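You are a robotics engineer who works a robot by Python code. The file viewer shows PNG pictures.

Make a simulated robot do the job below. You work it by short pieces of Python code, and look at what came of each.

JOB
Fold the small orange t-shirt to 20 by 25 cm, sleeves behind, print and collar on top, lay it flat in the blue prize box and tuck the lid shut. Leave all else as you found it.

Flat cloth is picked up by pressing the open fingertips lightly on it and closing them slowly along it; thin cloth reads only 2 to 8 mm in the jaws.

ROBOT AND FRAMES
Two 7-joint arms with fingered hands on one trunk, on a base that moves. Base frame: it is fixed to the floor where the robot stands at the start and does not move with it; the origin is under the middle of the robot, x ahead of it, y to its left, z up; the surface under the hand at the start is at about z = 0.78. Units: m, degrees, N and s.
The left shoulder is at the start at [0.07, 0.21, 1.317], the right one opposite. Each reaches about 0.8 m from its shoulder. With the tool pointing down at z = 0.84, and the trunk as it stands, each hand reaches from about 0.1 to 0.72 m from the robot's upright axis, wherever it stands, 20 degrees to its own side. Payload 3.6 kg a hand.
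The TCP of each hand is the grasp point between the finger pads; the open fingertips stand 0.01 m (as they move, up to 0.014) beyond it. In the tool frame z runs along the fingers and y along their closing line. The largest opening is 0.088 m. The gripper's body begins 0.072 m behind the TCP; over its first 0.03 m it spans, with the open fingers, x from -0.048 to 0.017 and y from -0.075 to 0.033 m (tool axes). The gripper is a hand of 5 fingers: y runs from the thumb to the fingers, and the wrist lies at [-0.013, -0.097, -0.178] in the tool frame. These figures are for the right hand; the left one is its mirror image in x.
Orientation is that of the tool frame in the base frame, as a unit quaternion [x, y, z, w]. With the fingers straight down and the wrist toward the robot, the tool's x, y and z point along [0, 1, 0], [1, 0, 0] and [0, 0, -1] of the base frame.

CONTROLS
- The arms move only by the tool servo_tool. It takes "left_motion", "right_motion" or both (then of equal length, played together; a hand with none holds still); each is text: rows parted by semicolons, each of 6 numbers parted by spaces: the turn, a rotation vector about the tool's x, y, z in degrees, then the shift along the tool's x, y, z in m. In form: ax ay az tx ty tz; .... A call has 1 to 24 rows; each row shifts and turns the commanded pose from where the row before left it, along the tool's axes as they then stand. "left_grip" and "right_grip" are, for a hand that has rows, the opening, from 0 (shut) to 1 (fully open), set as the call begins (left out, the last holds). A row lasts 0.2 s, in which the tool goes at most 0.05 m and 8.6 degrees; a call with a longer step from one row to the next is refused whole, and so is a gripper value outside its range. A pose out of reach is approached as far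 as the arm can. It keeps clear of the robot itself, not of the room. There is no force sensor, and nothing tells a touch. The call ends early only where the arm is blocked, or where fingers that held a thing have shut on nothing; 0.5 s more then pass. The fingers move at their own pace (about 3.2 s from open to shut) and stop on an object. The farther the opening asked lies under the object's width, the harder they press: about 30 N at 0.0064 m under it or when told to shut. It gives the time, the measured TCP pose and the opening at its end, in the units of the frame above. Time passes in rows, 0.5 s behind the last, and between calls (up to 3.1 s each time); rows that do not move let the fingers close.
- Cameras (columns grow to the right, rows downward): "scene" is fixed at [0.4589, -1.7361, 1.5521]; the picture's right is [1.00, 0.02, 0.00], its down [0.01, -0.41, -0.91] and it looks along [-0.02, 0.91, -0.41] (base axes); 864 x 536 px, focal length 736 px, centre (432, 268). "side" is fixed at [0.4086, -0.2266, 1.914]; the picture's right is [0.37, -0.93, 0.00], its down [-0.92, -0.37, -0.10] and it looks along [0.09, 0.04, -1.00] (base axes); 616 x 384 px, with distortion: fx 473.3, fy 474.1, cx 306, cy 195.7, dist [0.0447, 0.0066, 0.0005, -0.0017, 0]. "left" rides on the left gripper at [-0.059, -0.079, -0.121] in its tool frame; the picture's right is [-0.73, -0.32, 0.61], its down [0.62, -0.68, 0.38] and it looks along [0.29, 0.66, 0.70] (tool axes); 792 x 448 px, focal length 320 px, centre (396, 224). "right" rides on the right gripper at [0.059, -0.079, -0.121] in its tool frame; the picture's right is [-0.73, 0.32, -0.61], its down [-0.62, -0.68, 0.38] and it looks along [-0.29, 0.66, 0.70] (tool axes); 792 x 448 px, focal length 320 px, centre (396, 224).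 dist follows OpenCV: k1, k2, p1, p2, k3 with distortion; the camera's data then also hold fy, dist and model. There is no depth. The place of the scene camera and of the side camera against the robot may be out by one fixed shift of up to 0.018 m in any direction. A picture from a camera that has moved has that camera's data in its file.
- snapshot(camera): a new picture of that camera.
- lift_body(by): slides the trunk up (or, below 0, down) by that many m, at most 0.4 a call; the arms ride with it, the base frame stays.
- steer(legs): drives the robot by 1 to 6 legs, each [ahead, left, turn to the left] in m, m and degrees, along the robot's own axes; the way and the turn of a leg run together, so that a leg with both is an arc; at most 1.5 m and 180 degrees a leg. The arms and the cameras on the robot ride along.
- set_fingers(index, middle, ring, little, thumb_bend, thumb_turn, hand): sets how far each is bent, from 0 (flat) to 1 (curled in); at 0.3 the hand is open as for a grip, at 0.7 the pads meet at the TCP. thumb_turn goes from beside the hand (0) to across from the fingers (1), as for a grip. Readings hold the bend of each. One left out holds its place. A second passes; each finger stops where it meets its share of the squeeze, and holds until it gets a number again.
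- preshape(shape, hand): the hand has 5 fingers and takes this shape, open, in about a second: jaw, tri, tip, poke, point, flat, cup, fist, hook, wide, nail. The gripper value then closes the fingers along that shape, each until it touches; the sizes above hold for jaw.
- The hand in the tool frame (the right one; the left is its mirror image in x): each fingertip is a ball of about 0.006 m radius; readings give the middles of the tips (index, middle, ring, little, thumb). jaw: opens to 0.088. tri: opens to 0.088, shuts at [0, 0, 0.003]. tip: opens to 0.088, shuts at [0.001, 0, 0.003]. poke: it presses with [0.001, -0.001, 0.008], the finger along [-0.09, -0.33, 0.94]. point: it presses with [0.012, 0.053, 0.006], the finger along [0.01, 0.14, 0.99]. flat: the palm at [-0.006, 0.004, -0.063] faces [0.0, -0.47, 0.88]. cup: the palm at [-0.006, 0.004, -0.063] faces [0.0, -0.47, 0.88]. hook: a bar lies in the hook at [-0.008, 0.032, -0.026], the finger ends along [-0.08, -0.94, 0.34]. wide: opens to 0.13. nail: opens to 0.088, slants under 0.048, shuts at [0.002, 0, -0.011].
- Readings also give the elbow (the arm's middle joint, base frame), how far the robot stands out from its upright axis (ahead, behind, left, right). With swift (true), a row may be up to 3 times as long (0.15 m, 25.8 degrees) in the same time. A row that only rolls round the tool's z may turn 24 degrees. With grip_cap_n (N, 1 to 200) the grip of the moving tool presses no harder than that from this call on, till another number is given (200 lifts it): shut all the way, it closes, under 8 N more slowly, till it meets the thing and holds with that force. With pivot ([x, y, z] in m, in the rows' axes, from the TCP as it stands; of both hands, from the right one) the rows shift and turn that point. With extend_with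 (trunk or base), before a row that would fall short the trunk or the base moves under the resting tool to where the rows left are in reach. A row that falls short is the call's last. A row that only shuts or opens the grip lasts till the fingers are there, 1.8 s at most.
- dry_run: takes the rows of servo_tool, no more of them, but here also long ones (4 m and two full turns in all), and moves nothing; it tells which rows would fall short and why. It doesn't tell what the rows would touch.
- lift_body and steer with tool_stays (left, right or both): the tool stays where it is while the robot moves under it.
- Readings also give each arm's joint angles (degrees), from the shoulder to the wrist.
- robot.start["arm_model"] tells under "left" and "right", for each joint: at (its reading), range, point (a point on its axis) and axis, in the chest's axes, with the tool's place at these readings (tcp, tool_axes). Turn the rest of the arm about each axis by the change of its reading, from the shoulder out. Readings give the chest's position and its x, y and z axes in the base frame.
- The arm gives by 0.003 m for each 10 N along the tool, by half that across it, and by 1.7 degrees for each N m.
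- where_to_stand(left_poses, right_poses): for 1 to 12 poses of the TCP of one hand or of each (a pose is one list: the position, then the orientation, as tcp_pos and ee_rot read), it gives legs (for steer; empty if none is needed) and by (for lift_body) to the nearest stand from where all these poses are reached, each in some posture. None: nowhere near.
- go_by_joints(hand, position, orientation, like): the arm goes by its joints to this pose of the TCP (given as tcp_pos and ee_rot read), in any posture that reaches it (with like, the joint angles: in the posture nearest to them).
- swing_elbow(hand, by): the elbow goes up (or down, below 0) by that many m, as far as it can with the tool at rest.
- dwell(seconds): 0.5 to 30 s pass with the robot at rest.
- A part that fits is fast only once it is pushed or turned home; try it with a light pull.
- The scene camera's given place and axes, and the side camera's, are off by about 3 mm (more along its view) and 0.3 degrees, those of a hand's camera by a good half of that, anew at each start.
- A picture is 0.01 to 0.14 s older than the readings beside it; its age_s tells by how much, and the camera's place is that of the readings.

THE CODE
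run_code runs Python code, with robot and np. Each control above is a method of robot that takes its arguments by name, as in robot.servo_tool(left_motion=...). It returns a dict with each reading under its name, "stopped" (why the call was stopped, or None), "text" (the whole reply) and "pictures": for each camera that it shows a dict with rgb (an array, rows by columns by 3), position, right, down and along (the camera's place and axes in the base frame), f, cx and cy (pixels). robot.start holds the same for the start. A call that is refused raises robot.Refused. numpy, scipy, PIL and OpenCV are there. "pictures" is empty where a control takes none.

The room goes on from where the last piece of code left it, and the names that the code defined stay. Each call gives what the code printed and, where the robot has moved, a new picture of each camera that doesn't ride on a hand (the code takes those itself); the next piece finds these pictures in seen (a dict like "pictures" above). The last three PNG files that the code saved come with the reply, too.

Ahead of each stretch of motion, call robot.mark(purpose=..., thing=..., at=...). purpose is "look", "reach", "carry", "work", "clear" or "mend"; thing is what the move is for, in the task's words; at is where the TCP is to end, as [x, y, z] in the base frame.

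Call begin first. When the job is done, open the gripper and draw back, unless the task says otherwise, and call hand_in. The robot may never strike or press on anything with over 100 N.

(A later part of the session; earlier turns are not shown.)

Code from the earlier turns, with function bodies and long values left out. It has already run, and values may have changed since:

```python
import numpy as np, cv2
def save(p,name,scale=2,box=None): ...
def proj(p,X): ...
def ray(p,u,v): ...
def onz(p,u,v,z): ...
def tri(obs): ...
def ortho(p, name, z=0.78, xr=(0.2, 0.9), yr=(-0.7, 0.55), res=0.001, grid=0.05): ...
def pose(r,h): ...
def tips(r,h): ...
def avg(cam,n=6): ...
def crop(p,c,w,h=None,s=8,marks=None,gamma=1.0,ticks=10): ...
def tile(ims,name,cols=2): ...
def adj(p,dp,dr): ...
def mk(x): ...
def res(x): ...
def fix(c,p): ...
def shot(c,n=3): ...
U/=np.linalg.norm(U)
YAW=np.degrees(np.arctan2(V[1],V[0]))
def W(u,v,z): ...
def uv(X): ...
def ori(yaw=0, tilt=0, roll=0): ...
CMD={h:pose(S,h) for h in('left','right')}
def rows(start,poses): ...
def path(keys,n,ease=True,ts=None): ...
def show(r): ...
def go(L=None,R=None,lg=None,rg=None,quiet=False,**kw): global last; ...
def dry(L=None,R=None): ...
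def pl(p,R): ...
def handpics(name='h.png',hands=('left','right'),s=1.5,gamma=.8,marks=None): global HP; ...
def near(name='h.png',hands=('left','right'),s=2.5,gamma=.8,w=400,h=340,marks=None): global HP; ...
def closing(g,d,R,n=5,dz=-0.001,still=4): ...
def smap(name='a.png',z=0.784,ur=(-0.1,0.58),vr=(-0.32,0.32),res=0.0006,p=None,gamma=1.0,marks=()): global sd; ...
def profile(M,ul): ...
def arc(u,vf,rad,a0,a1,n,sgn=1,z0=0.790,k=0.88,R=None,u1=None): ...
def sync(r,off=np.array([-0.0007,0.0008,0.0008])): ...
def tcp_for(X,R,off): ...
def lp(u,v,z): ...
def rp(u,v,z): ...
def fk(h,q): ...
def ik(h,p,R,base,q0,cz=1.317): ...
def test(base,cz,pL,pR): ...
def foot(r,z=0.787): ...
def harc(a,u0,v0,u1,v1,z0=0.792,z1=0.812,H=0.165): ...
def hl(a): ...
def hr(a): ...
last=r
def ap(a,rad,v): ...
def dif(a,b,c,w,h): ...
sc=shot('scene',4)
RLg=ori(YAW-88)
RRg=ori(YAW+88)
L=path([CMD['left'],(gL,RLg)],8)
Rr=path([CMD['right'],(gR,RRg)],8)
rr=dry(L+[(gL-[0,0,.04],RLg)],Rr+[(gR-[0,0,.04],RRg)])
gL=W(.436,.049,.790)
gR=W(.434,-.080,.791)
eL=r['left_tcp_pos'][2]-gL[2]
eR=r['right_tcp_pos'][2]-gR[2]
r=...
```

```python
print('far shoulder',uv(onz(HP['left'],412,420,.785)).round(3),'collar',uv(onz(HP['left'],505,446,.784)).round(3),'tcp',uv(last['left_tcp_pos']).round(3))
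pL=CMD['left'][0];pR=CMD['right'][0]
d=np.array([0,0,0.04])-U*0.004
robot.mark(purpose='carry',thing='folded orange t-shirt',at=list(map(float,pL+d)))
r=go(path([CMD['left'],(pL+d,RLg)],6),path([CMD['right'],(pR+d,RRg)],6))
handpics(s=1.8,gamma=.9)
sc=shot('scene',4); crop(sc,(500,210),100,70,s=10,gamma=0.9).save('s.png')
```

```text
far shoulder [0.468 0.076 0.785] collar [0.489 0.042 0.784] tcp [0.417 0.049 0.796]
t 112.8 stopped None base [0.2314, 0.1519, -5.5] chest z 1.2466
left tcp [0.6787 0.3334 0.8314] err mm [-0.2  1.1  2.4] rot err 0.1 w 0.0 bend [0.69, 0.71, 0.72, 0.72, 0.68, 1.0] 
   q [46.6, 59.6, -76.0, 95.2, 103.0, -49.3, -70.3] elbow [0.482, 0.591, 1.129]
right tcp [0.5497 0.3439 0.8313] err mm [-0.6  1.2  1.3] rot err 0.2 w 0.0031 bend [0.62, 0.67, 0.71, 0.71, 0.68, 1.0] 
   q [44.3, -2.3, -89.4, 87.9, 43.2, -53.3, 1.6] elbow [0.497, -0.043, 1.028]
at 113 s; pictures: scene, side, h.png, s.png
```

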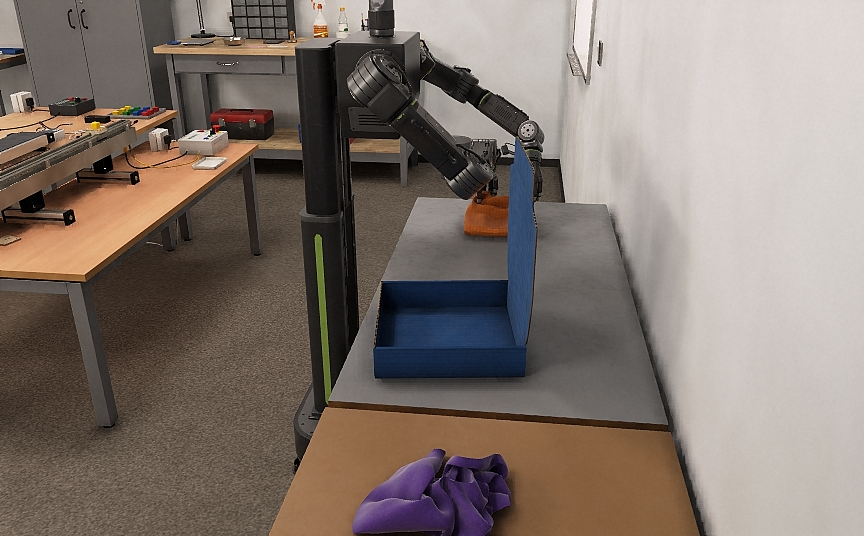

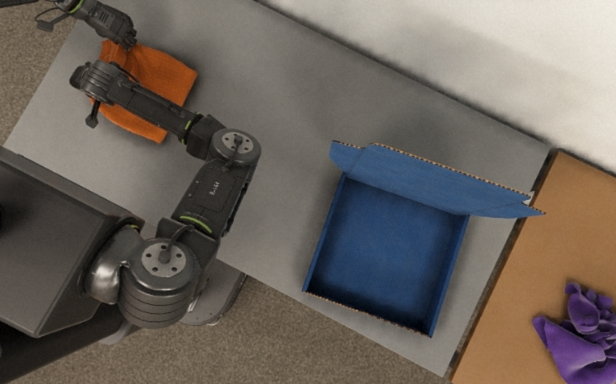

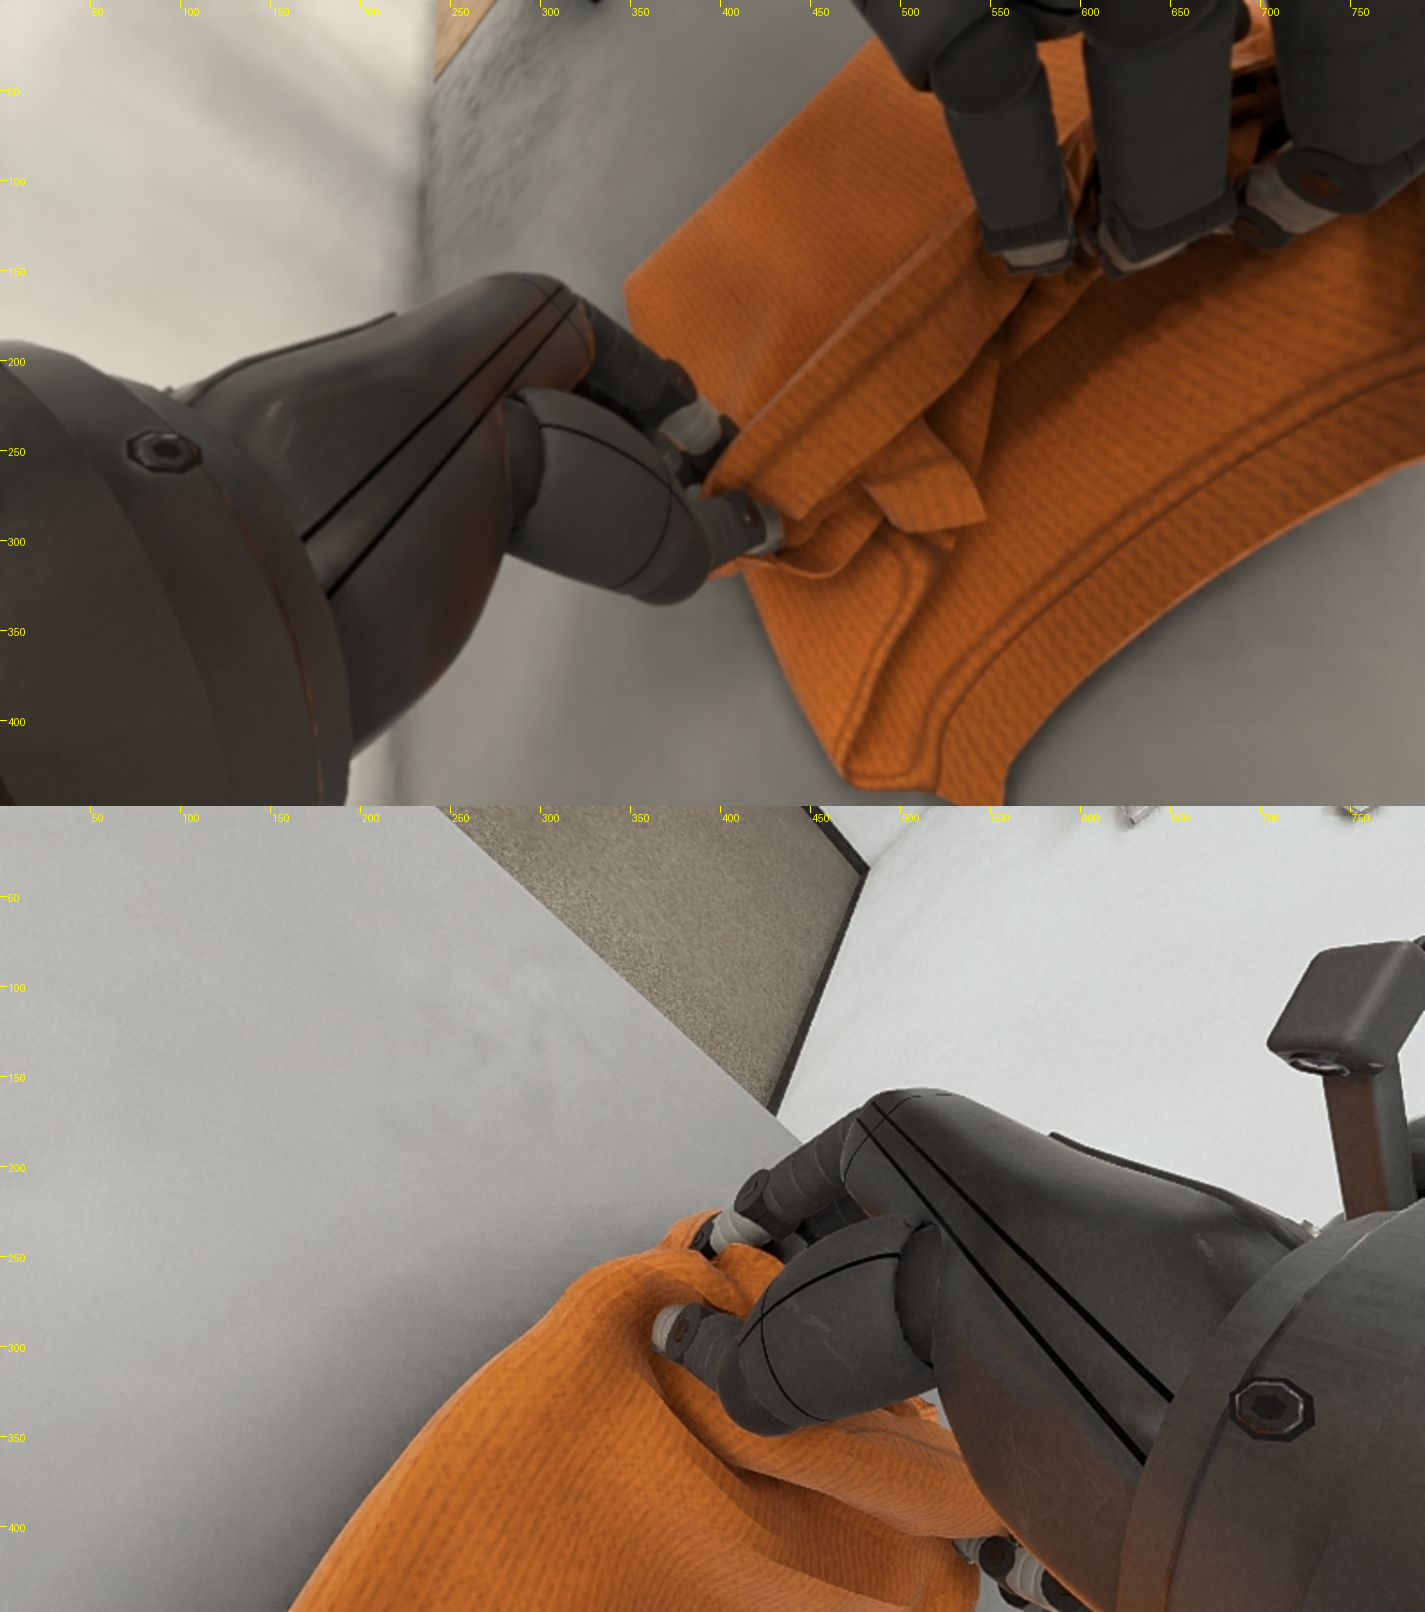

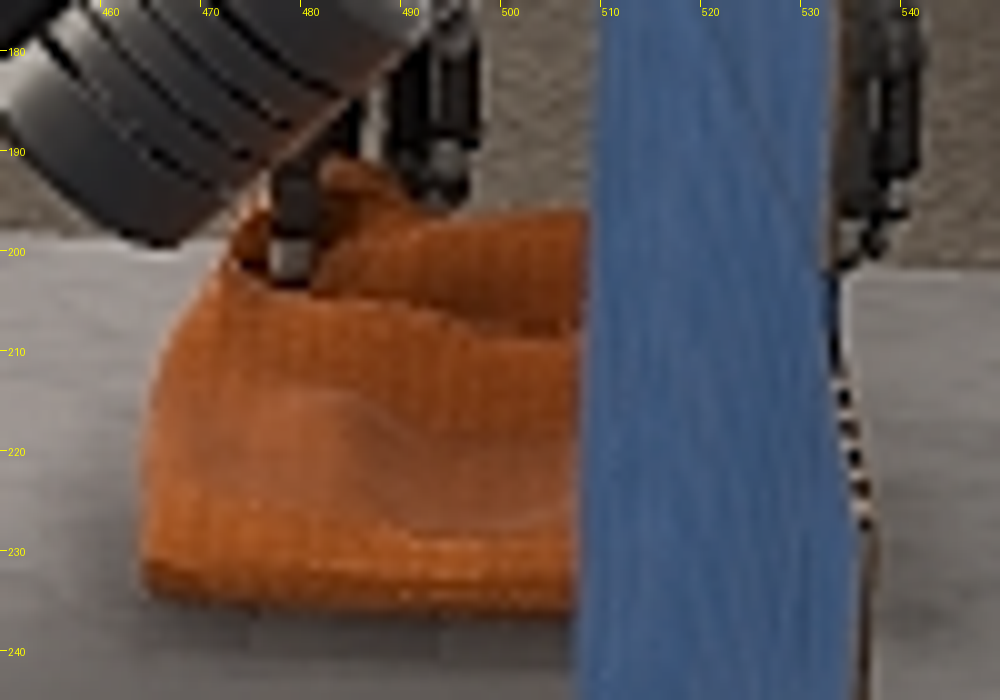

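```python
RLt=ori(YAW-88,4)
a=(W(.414,.050,.803),RLg)
robot.mark(purpose='mend',thing='orange t-shirt, far shoulder missed by the left pinch',at=list(map(float,W(.436,.054,.812))))
r=go(path([CMD['left'],a],5),path([CMD['right'],(pR+np.array([0,0,0.008]),RRg)],5),quiet=True)
r=go(path([a,(W(.432,.052,.806),RLt),(W(.436,.054,.815),RLt)],11,ease=False,ts=[0,6,11]),None,lg=0.6)
near(marks=foot(r,0.787),gamma=1)
print([uv(x).round(3).tolist() for x in tips(r,'left')])
```

```text
t 117.3 stopped None base [0.2314, 0.1519, -5.5] chest z 1.2467
left tcp [0.6855 0.3572 0.8171] err mm [-0.7  1.5  2.1] rot err 0.2 w 0.052 bend [0.46, 0.46, 0.46, 0.46, 0.47, 1.0] 
   q [41.9, 59.6, -71.6, 87.8, 112.3, -51.2, -83.5] elbow [0.473, 0.592, 1.12]
right tcp [0.5503 0.3476 0.8   ] err mm [-0.4  0.9  2. ] rot err 0.2 w 0.0031 bend [0.62, 0.66, 0.71, 0.71, 0.68, 1.0] 
   q [42.0, -3.6, -90.8, 81.7, 42.8, -48.8, -1.3] elbow [0.487, -0.035, 1.02]
[[0.405, 0.049, 0.817], [0.407, 0.063, 0.816], [0.405, 0.077, 0.82], [0.406, 0.09, 0.83], [0.47, 0.051, 0.813]]
at 117 s; pictures: scene, side, h.png
```

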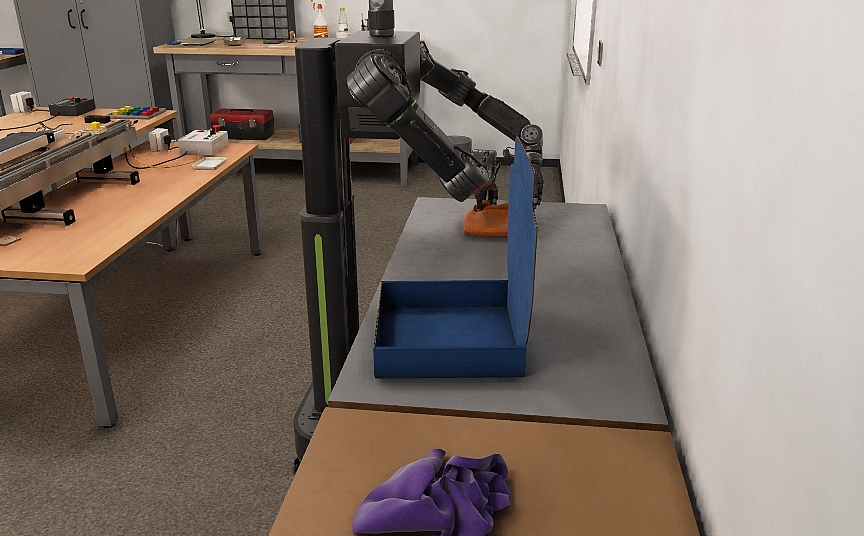

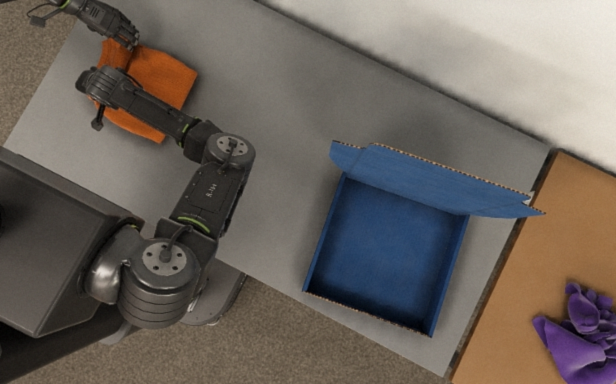

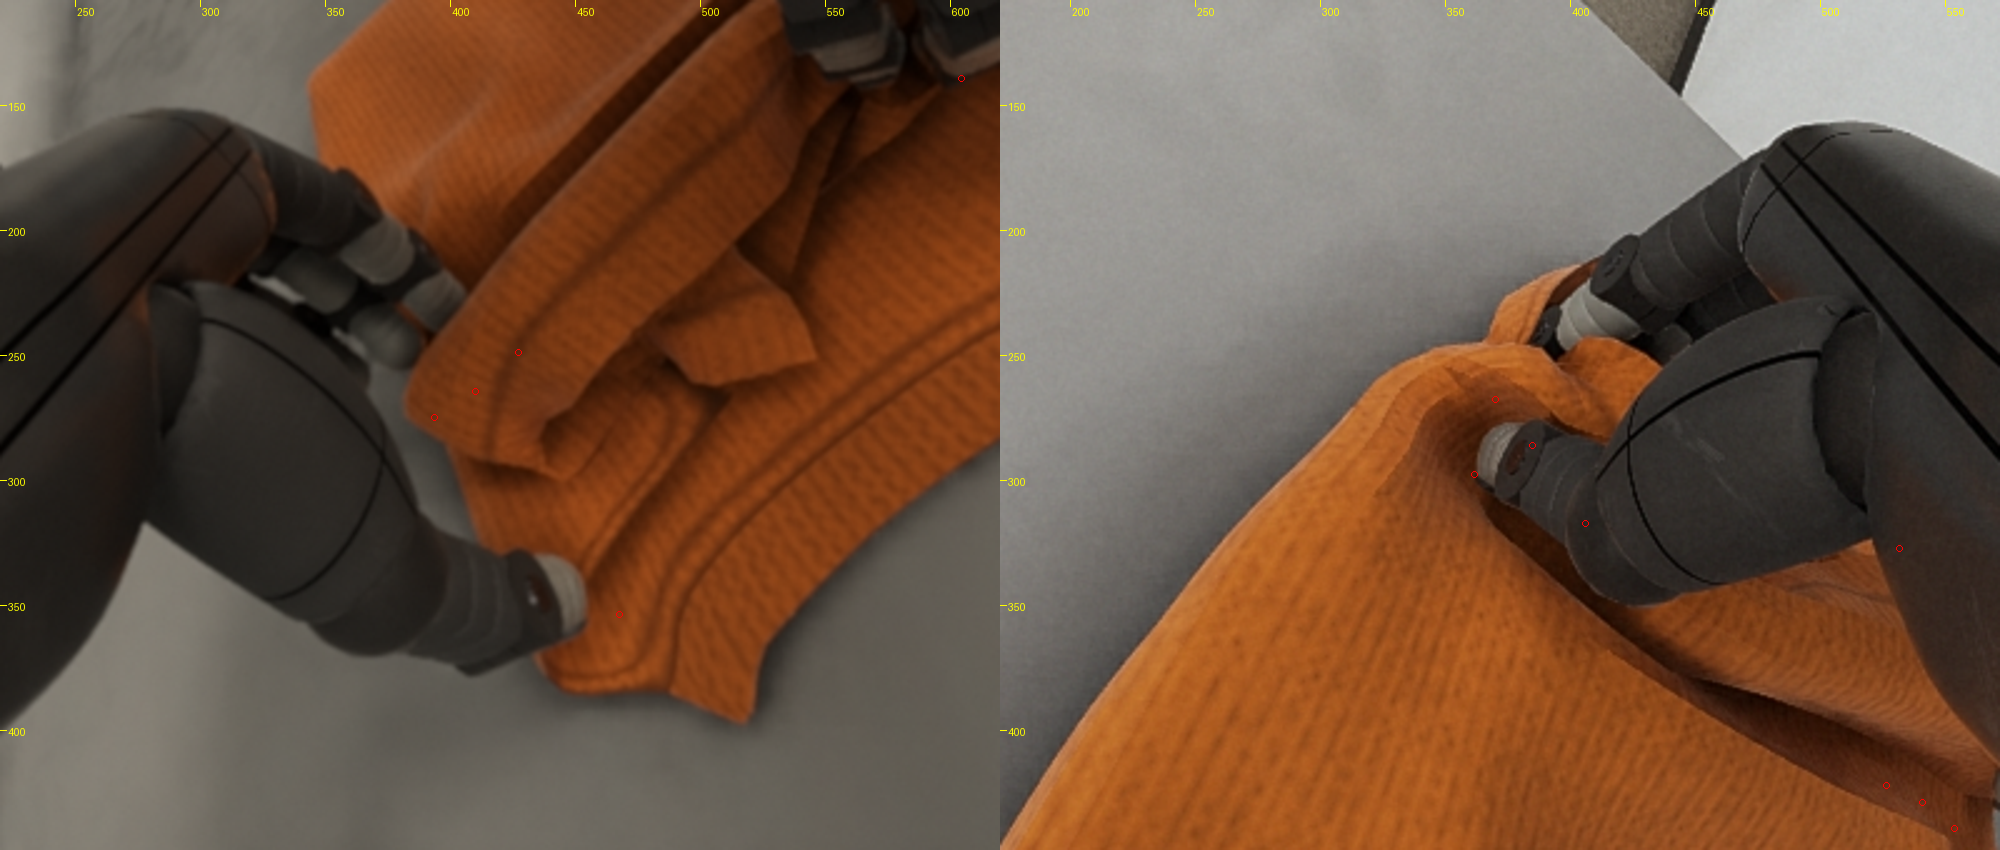

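```python
gL=W(.4345,.0565,.788)
robot.mark(purpose='mend',thing='orange t-shirt, far shoulder with the hem',at=list(map(float,gL)))
r=go(path([CMD['left'],(gL,RLt)],5),None)
near('h0.png',hands=('left',),gamma=1)
r=go(closing(gL,-U*0.022,RLt,n=8,still=5,dz=0.0),None,lg=0)
near(gamma=1)
print(r['left_fingertips'])
```

```text
t 118.6 stopped None base [0.2314, 0.1519, -5.5] chest z 1.2468
left tcp [0.6875 0.3548 0.794 ] err mm [-1.   0.8  6. ] rot err 0.4 w 0.0522 bend [0.46, 0.46, 0.46, 0.46, 0.47, 1.0] 
   q [40.1, 56.3, -71.1, 82.7, 112.9, -50.9, -87.1] elbow [0.477, 0.581, 1.105]
right tcp [0.5498 0.3474 0.8002] err mm [-0.9  0.7  2.2] rot err 0.2 w 0.0031 bend [0.62, 0.66, 0.71, 0.71, 0.68, 1.0] 
   q [42.0, -3.7, -90.8, 81.6, 42.9, -48.8, -1.3] elbow [0.487, -0.035, 1.02]
t 122.0 stopped None base [0.2314, 0.1519, -5.5] chest z 1.2477
left tcp [0.6864 0.3334 0.7954] err mm [-0.   1.3  7.4] rot err 0.4 w 0.0032 bend [0.7, 0.71, 0.72, 0.72, 0.63, 1.0] 
   q [41.9, 55.0, -73.8, 84.6, 111.1, -48.5, -83.4] elbow [0.484, 0.576, 1.105]
right tcp [0.5495 0.3482 0.8002] err mm [-1.2  1.5  2.2] rot err 0.2 w 0.0031 bend [0.62, 0.66, 0.71, 0.71, 0.68, 1.0] 
   q [41.9, -3.8, -90.8, 81.3, 42.9, -48.7, -1.4] elbow [0.487, -0.034, 1.021]
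[[-0.0053, 0.0061, 0.0033], [0.009, 0.0044, 0.0024], [0.0226, -0.001, -0.0006], [0.0348, 0.0006, -0.01], [0.0005, -0.0108, 0.0013]]
at 122 s; pictures: scene, side, h0.png, h.png
```

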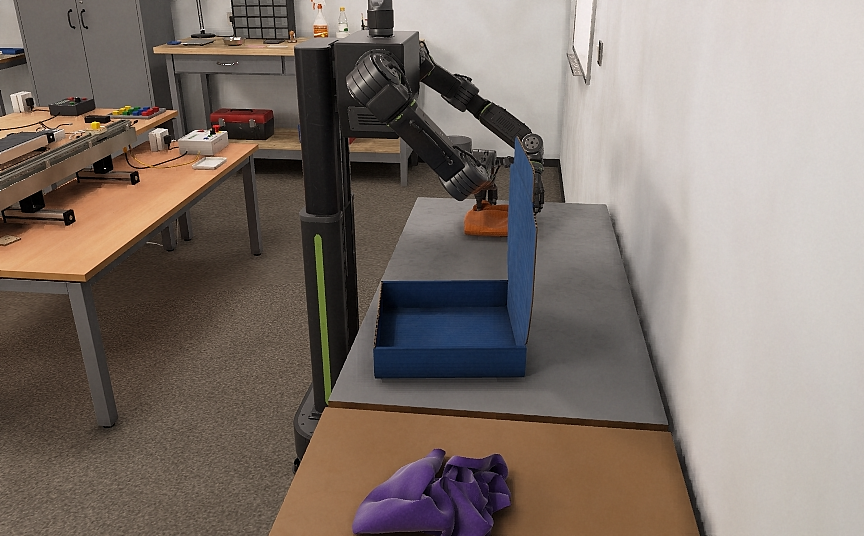

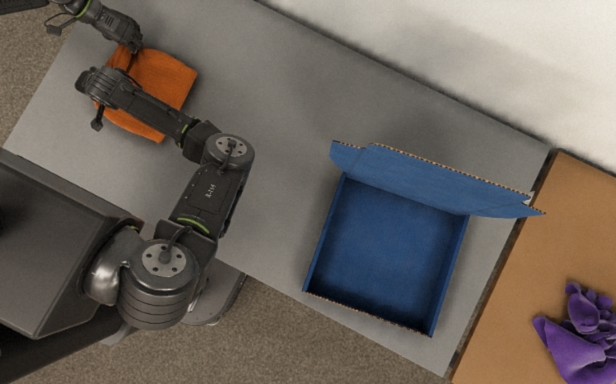

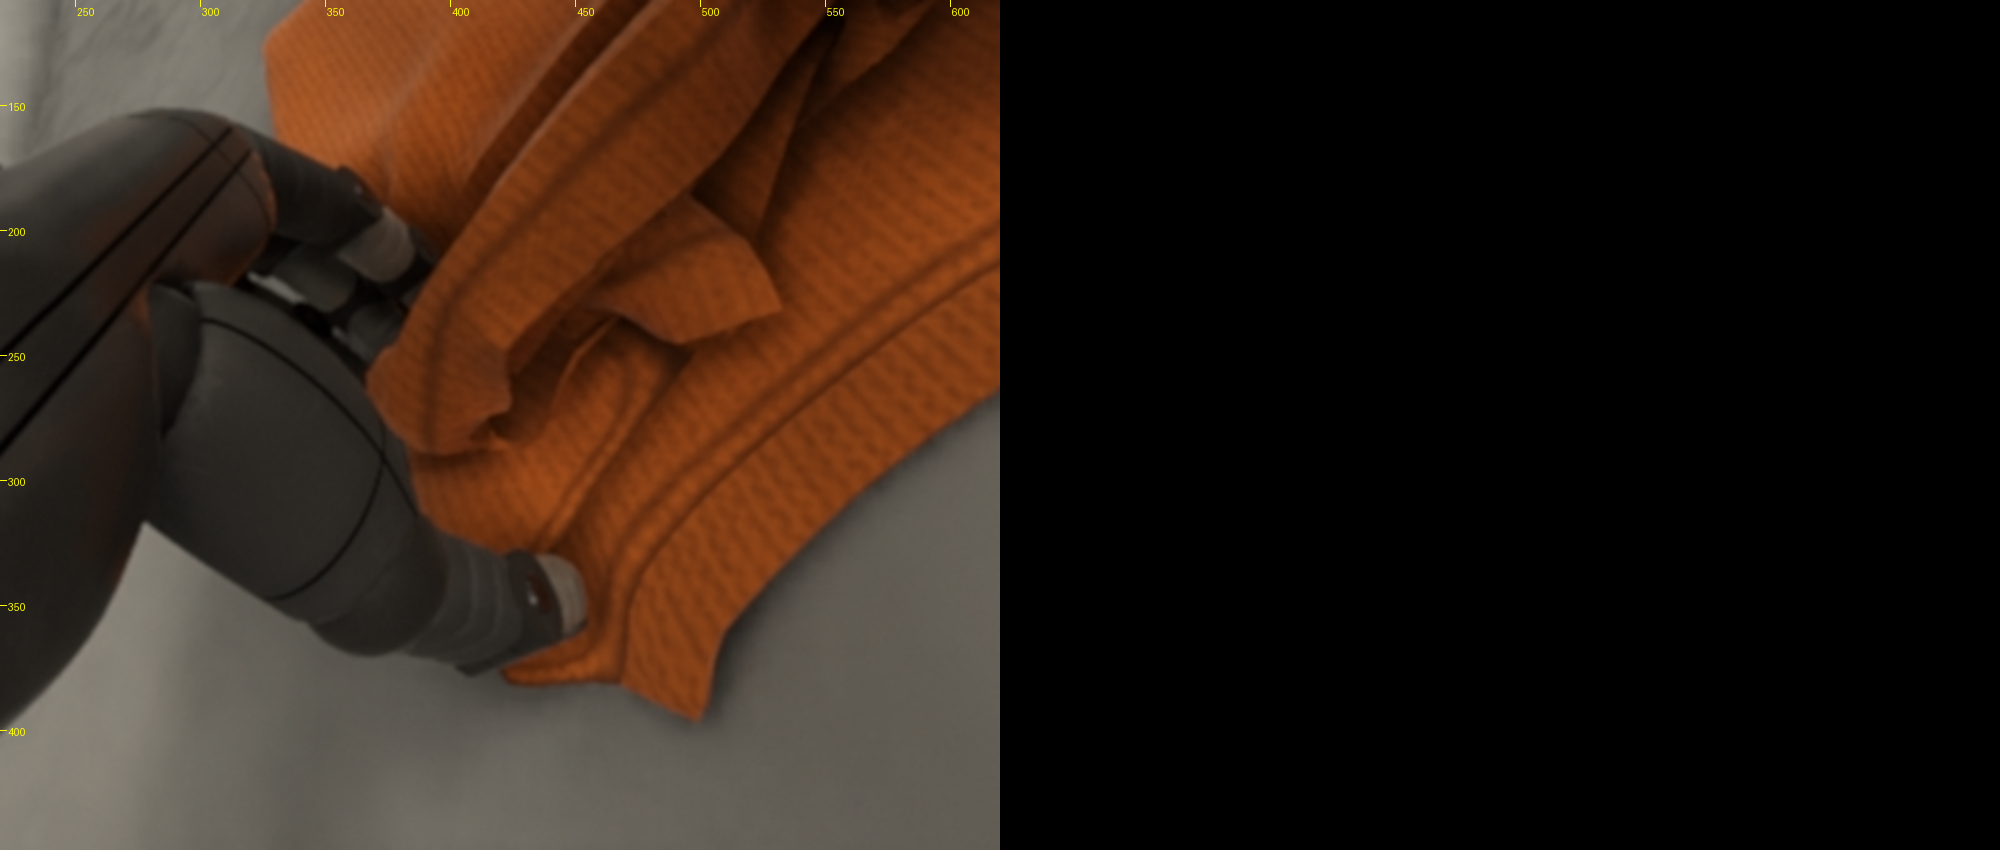

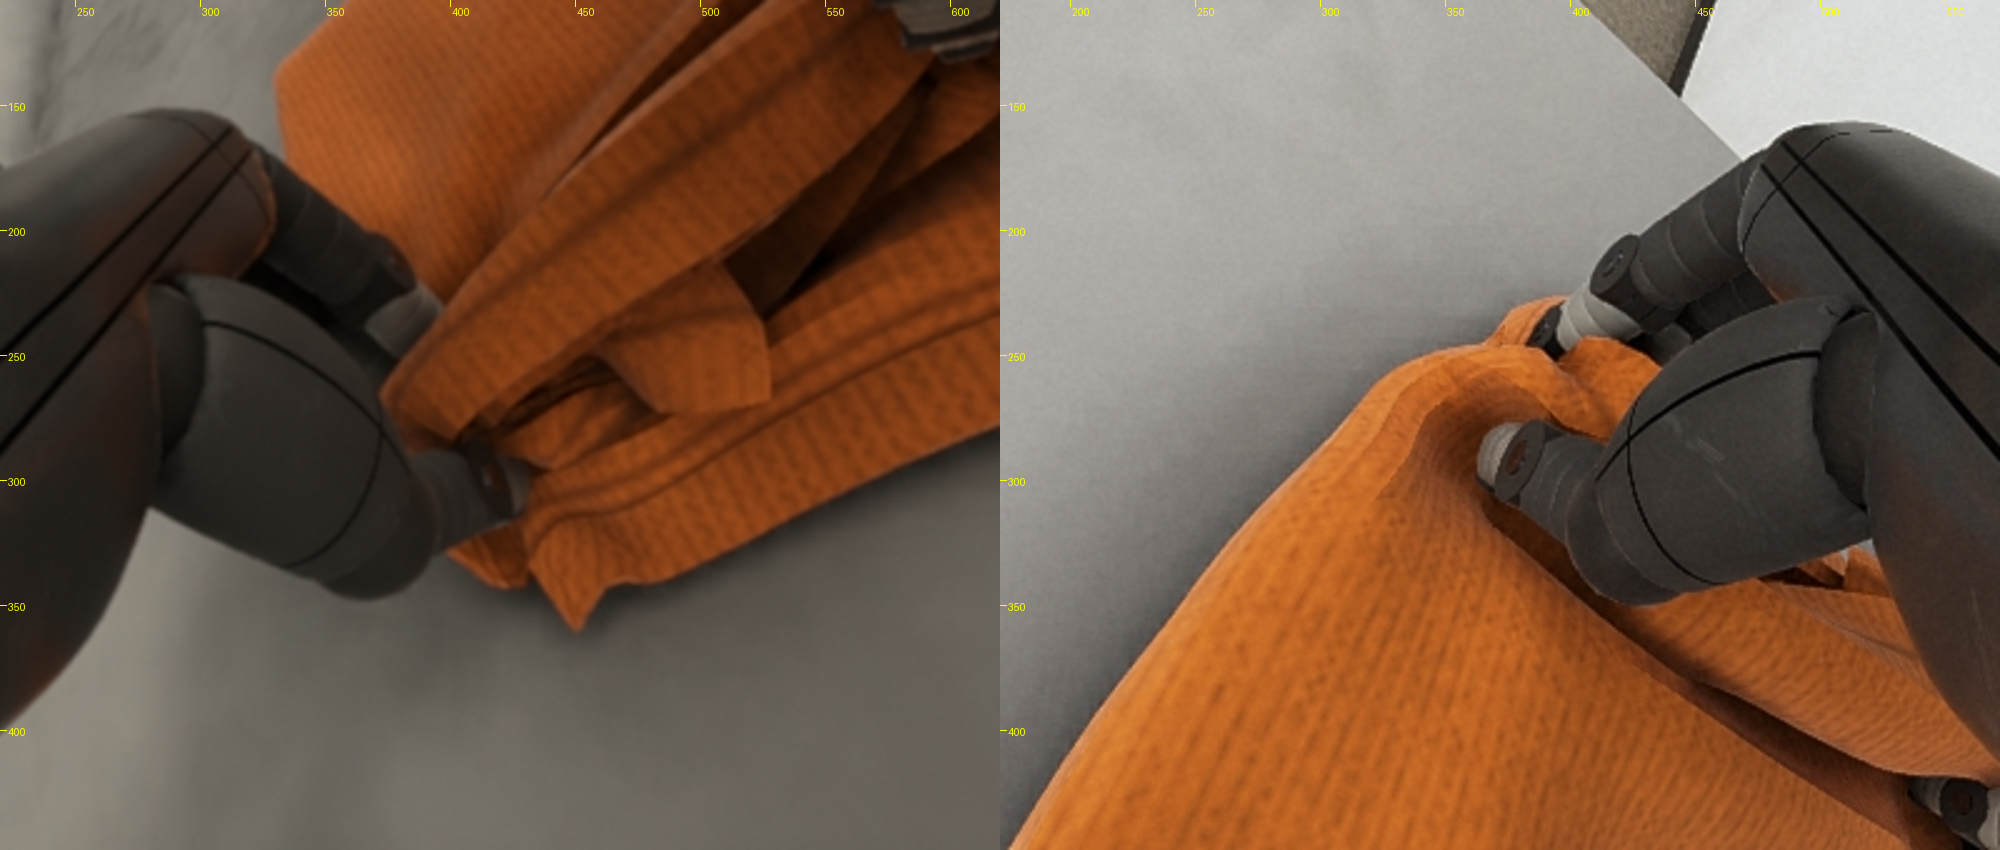

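```python
pL=W(.385,.0565,.885); pR=W(.385,-.080,.885)
robot.mark(purpose='carry',thing='folded orange t-shirt',at=list(map(float,pL)))
r=go(path([CMD['left'],(W(.408,.0565,.83),RLt),(pL,RLt)],9),path([CMD['right'],(W(.409,-.08,.832),RRg),(pR,RRg)],9))
handpics(s=1.8,gamma=.9)
sc=shot('scene',4); crop(sc,(500,205),100,80,s=10,gamma=0.9).save('s.png')
```

```text
t 124.5 stopped None base [0.2314, 0.1519, -5.5] chest z 1.2477
left tcp [0.6833 0.3065 0.8874] err mm [-0.5  1.8  2.4] rot err 0.2 w 0.0 bend [0.69, 0.71, 0.72, 0.72, 0.65, 1.0] 
   q [49.1, 60.8, -71.9, 101.0, 105.2, -52.3, -65.3] elbow [0.484, 0.595, 1.141]
right tcp [0.5472 0.3196 0.8861] err mm [-0.7  1.8  1.1] rot err 0.2 w 0.0031 bend [0.62, 0.66, 0.71, 0.71, 0.68, 1.0] 
   q [47.5, 2.3, -85.8, 100.2, 44.9, -61.3, 5.2] elbow [0.509, -0.069, 1.042]
at 126 s; pictures: scene, side, h.png, s.png
```

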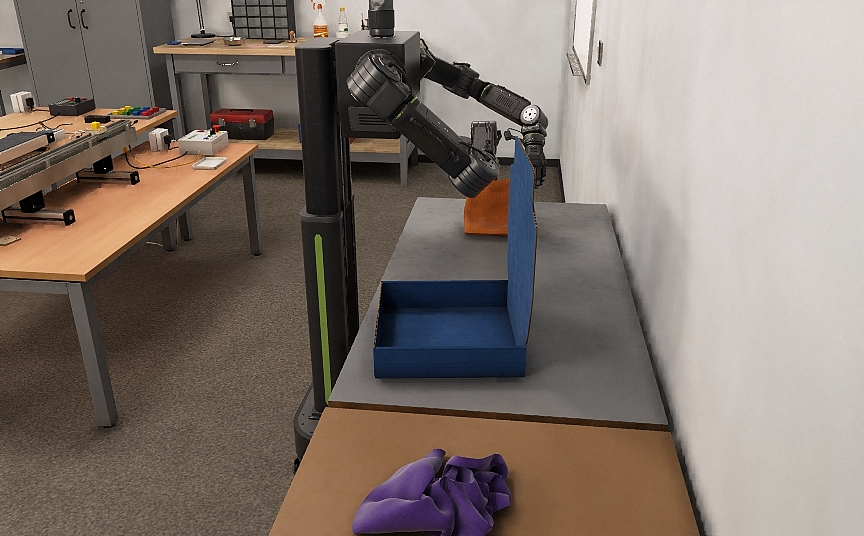

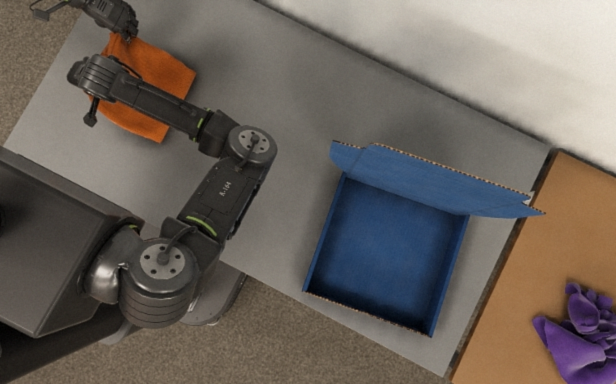

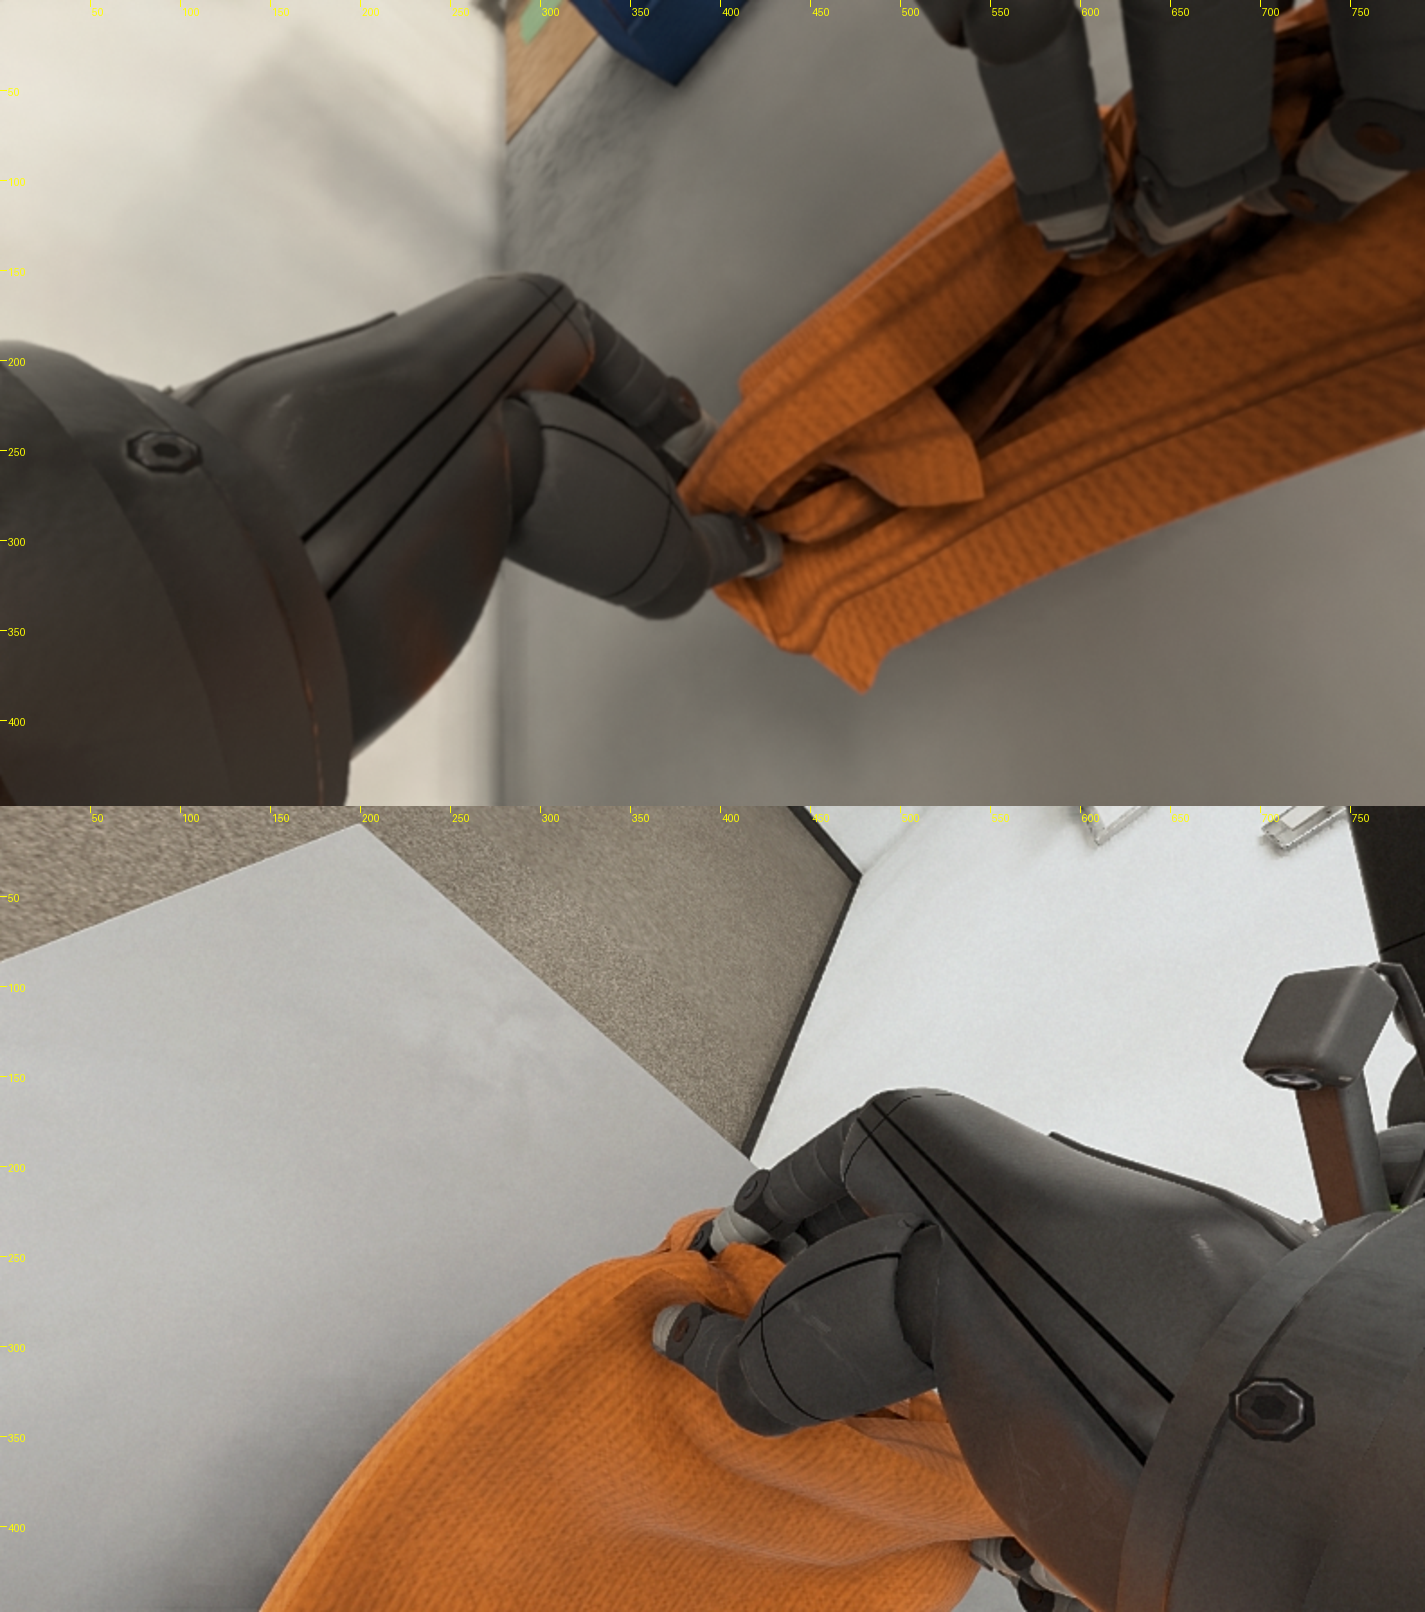

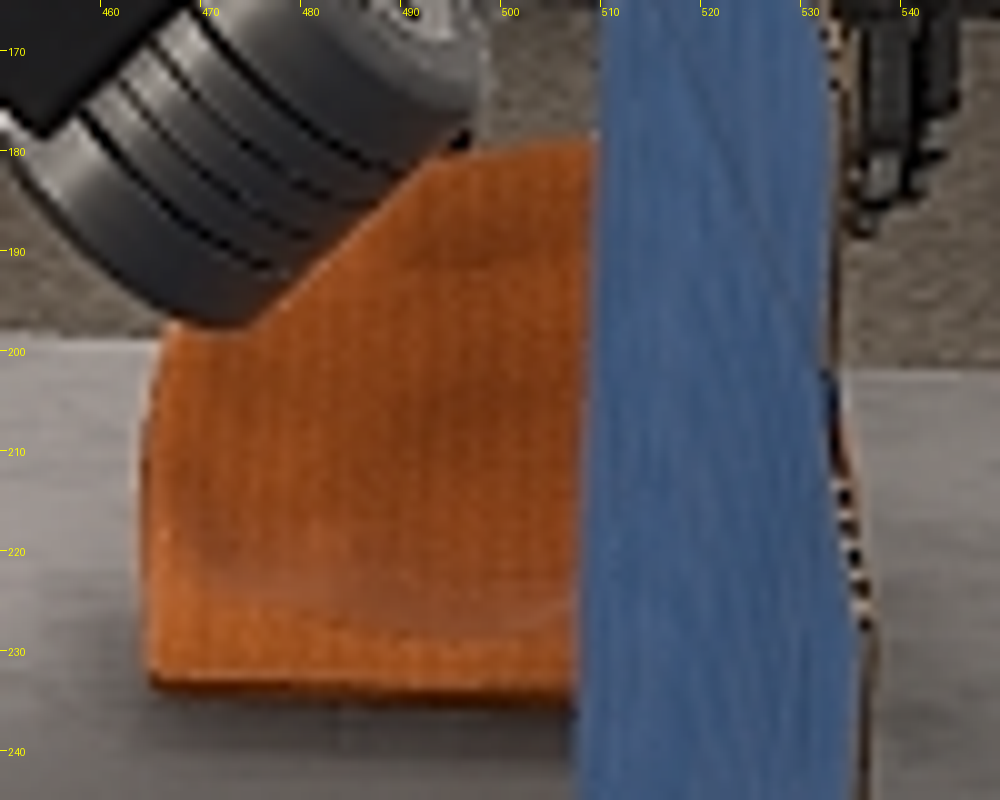

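```python
def trunk(by,**kw):
    global last
    z0=last['chest position'][2]
    r=robot.lift_body(by=by,**kw); last=r
    if not kw:
        for h in CMD: CMD[h]=(CMD[h][0]+np.array([0,0,r['chest position'][2]-z0]),CMD[h][1])
    show(r); return r
robot.mark(purpose='carry',thing='folded orange t-shirt',at=list(map(float,CMD['left'][0]+[0,0,.15])))
r=trunk(0.15)
handpics(s=1.5,gamma=.9)
sc=shot('scene',4); crop(sc,(500,185),120,130,s=7,gamma=0.9).save('s.png')
```

```text
t 128.0 stopped None base [0.2314, 0.1519, -5.5] chest z 1.3966
left tcp [0.6832 0.3064 1.0362] err mm [-0.6  1.7  2.3] rot err 0.2 w 0.0 bend [0.69, 0.71, 0.72, 0.72, 0.65, 1.0] 
   q [50.7, 61.0, -74.1, 101.0, 106.1, -51.4, -65.6] elbow [0.486, 0.595, 1.293]
right tcp [0.5477 0.319  1.0357] err mm [-0.2  1.2  1.8] rot err 0.2 w 0.0031 bend [0.62, 0.66, 0.71, 0.71, 0.68, 1.0] 
   q [48.2, 2.5, -86.3, 100.3, 45.4, -60.8, 5.7] elbow [0.511, -0.071, 1.193]
at 130 s; pictures: scene, side, h.png, s.png
```

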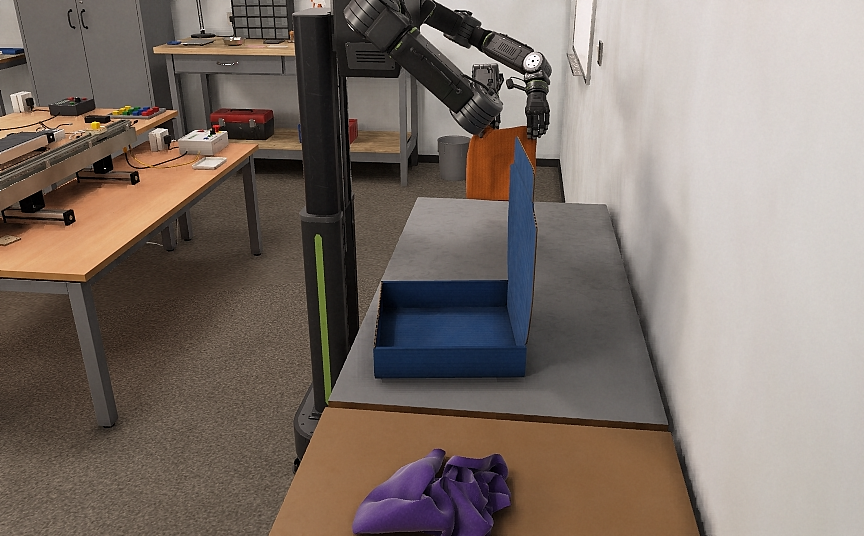

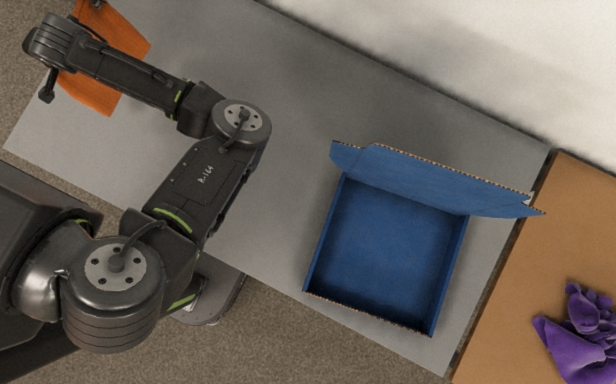

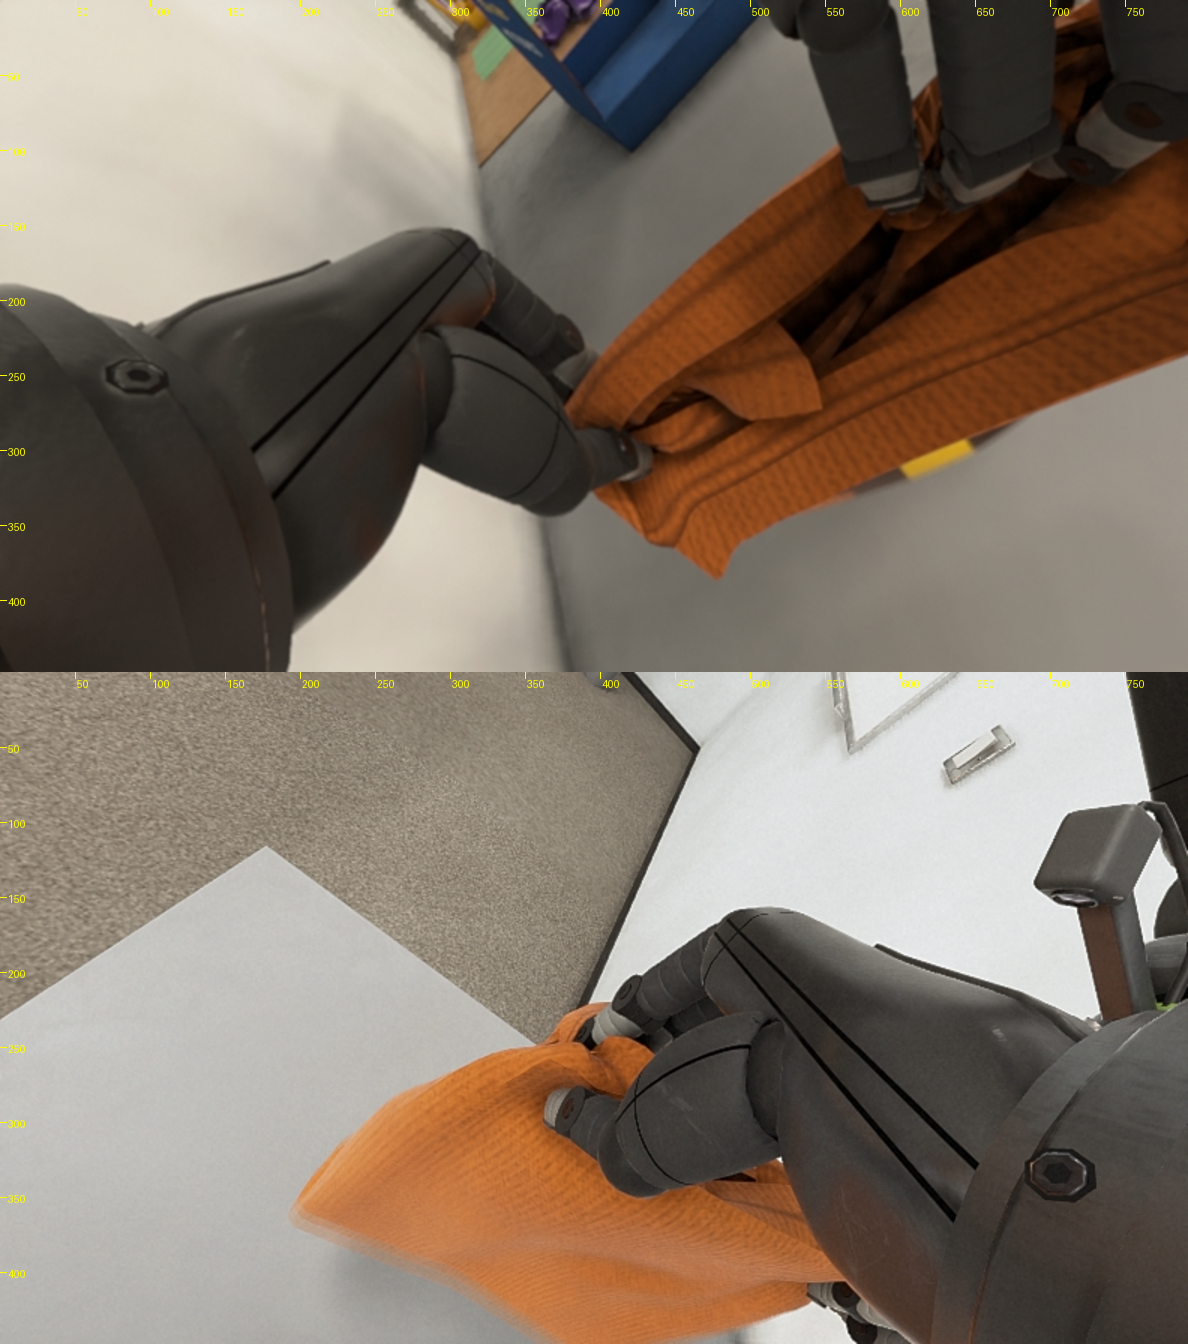

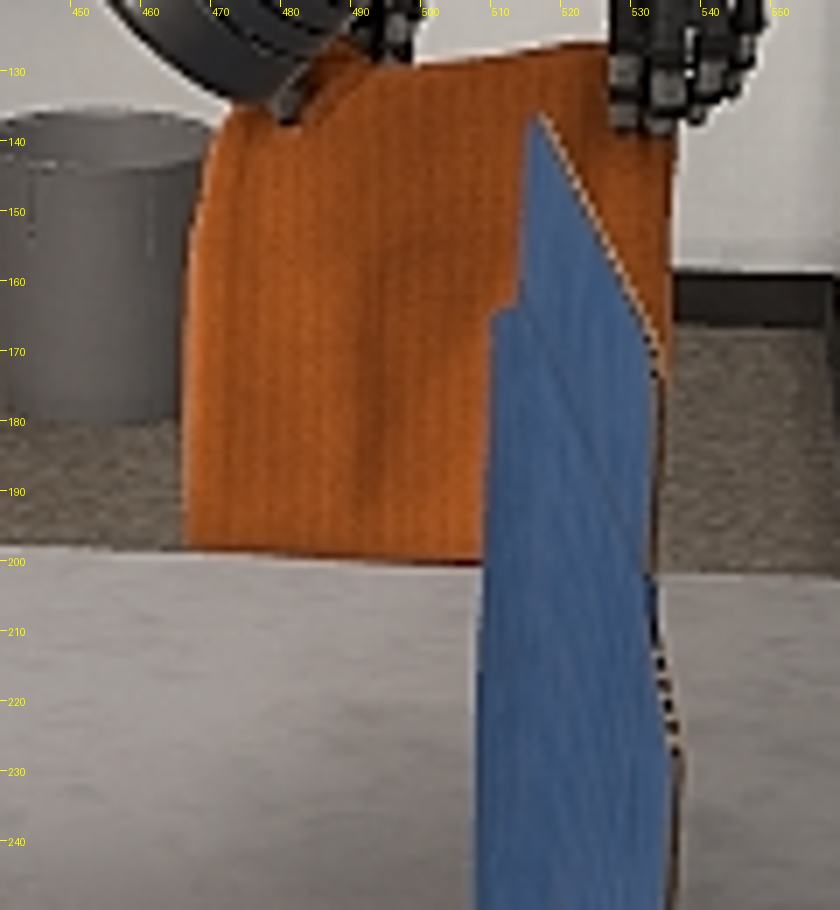

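```python
def ony(p,u,v,y): d=ray(p,u,v); return p['position']+d*(y-p['position'][1])/d[1]
print(ony(sc,467,198.5,0.325).round(3),ony(sc,508,200.7,0.315).round(3))
robot.mark(purpose='carry',thing='folded orange t-shirt, to the blue prize box',at=[0.43,-0.155,1.036])
r=robot.steer(legs=[[-0.2167,-0.528,7.8]]); last=r
sync(r,np.array([-0.0005,0.0013,0.0018])); show(r)
```

```text
[0.509 0.325 0.841] [0.629 0.315 0.839]
t 133.8 stopped None base [0.0112, -0.3615, 2.4] chest z 1.3963
left tcp [ 0.4327 -0.1459  1.0374] err mm [-0.5  1.3  1.8] rot err 0.0 w 0.0 bend [0.69, 0.71, 0.72, 0.72, 0.65, 1.0] 
   q [50.8, 61.1, -74.1, 101.2, 106.1, -51.4, -65.5] elbow [0.197, 0.113, 1.294]
right tcp [ 0.2965 -0.1526  1.0363] err mm [-0.5  1.3  1.8] rot err 0.0 w 0.0029 bend [0.62, 0.66, 0.71, 0.72, 0.68, 1.0] 
   q [48.3, 2.5, -86.3, 100.4, 45.4, -61.1, 5.8] elbow [0.316, -0.542, 1.193]
at 134 s; pictures: scene, side
```

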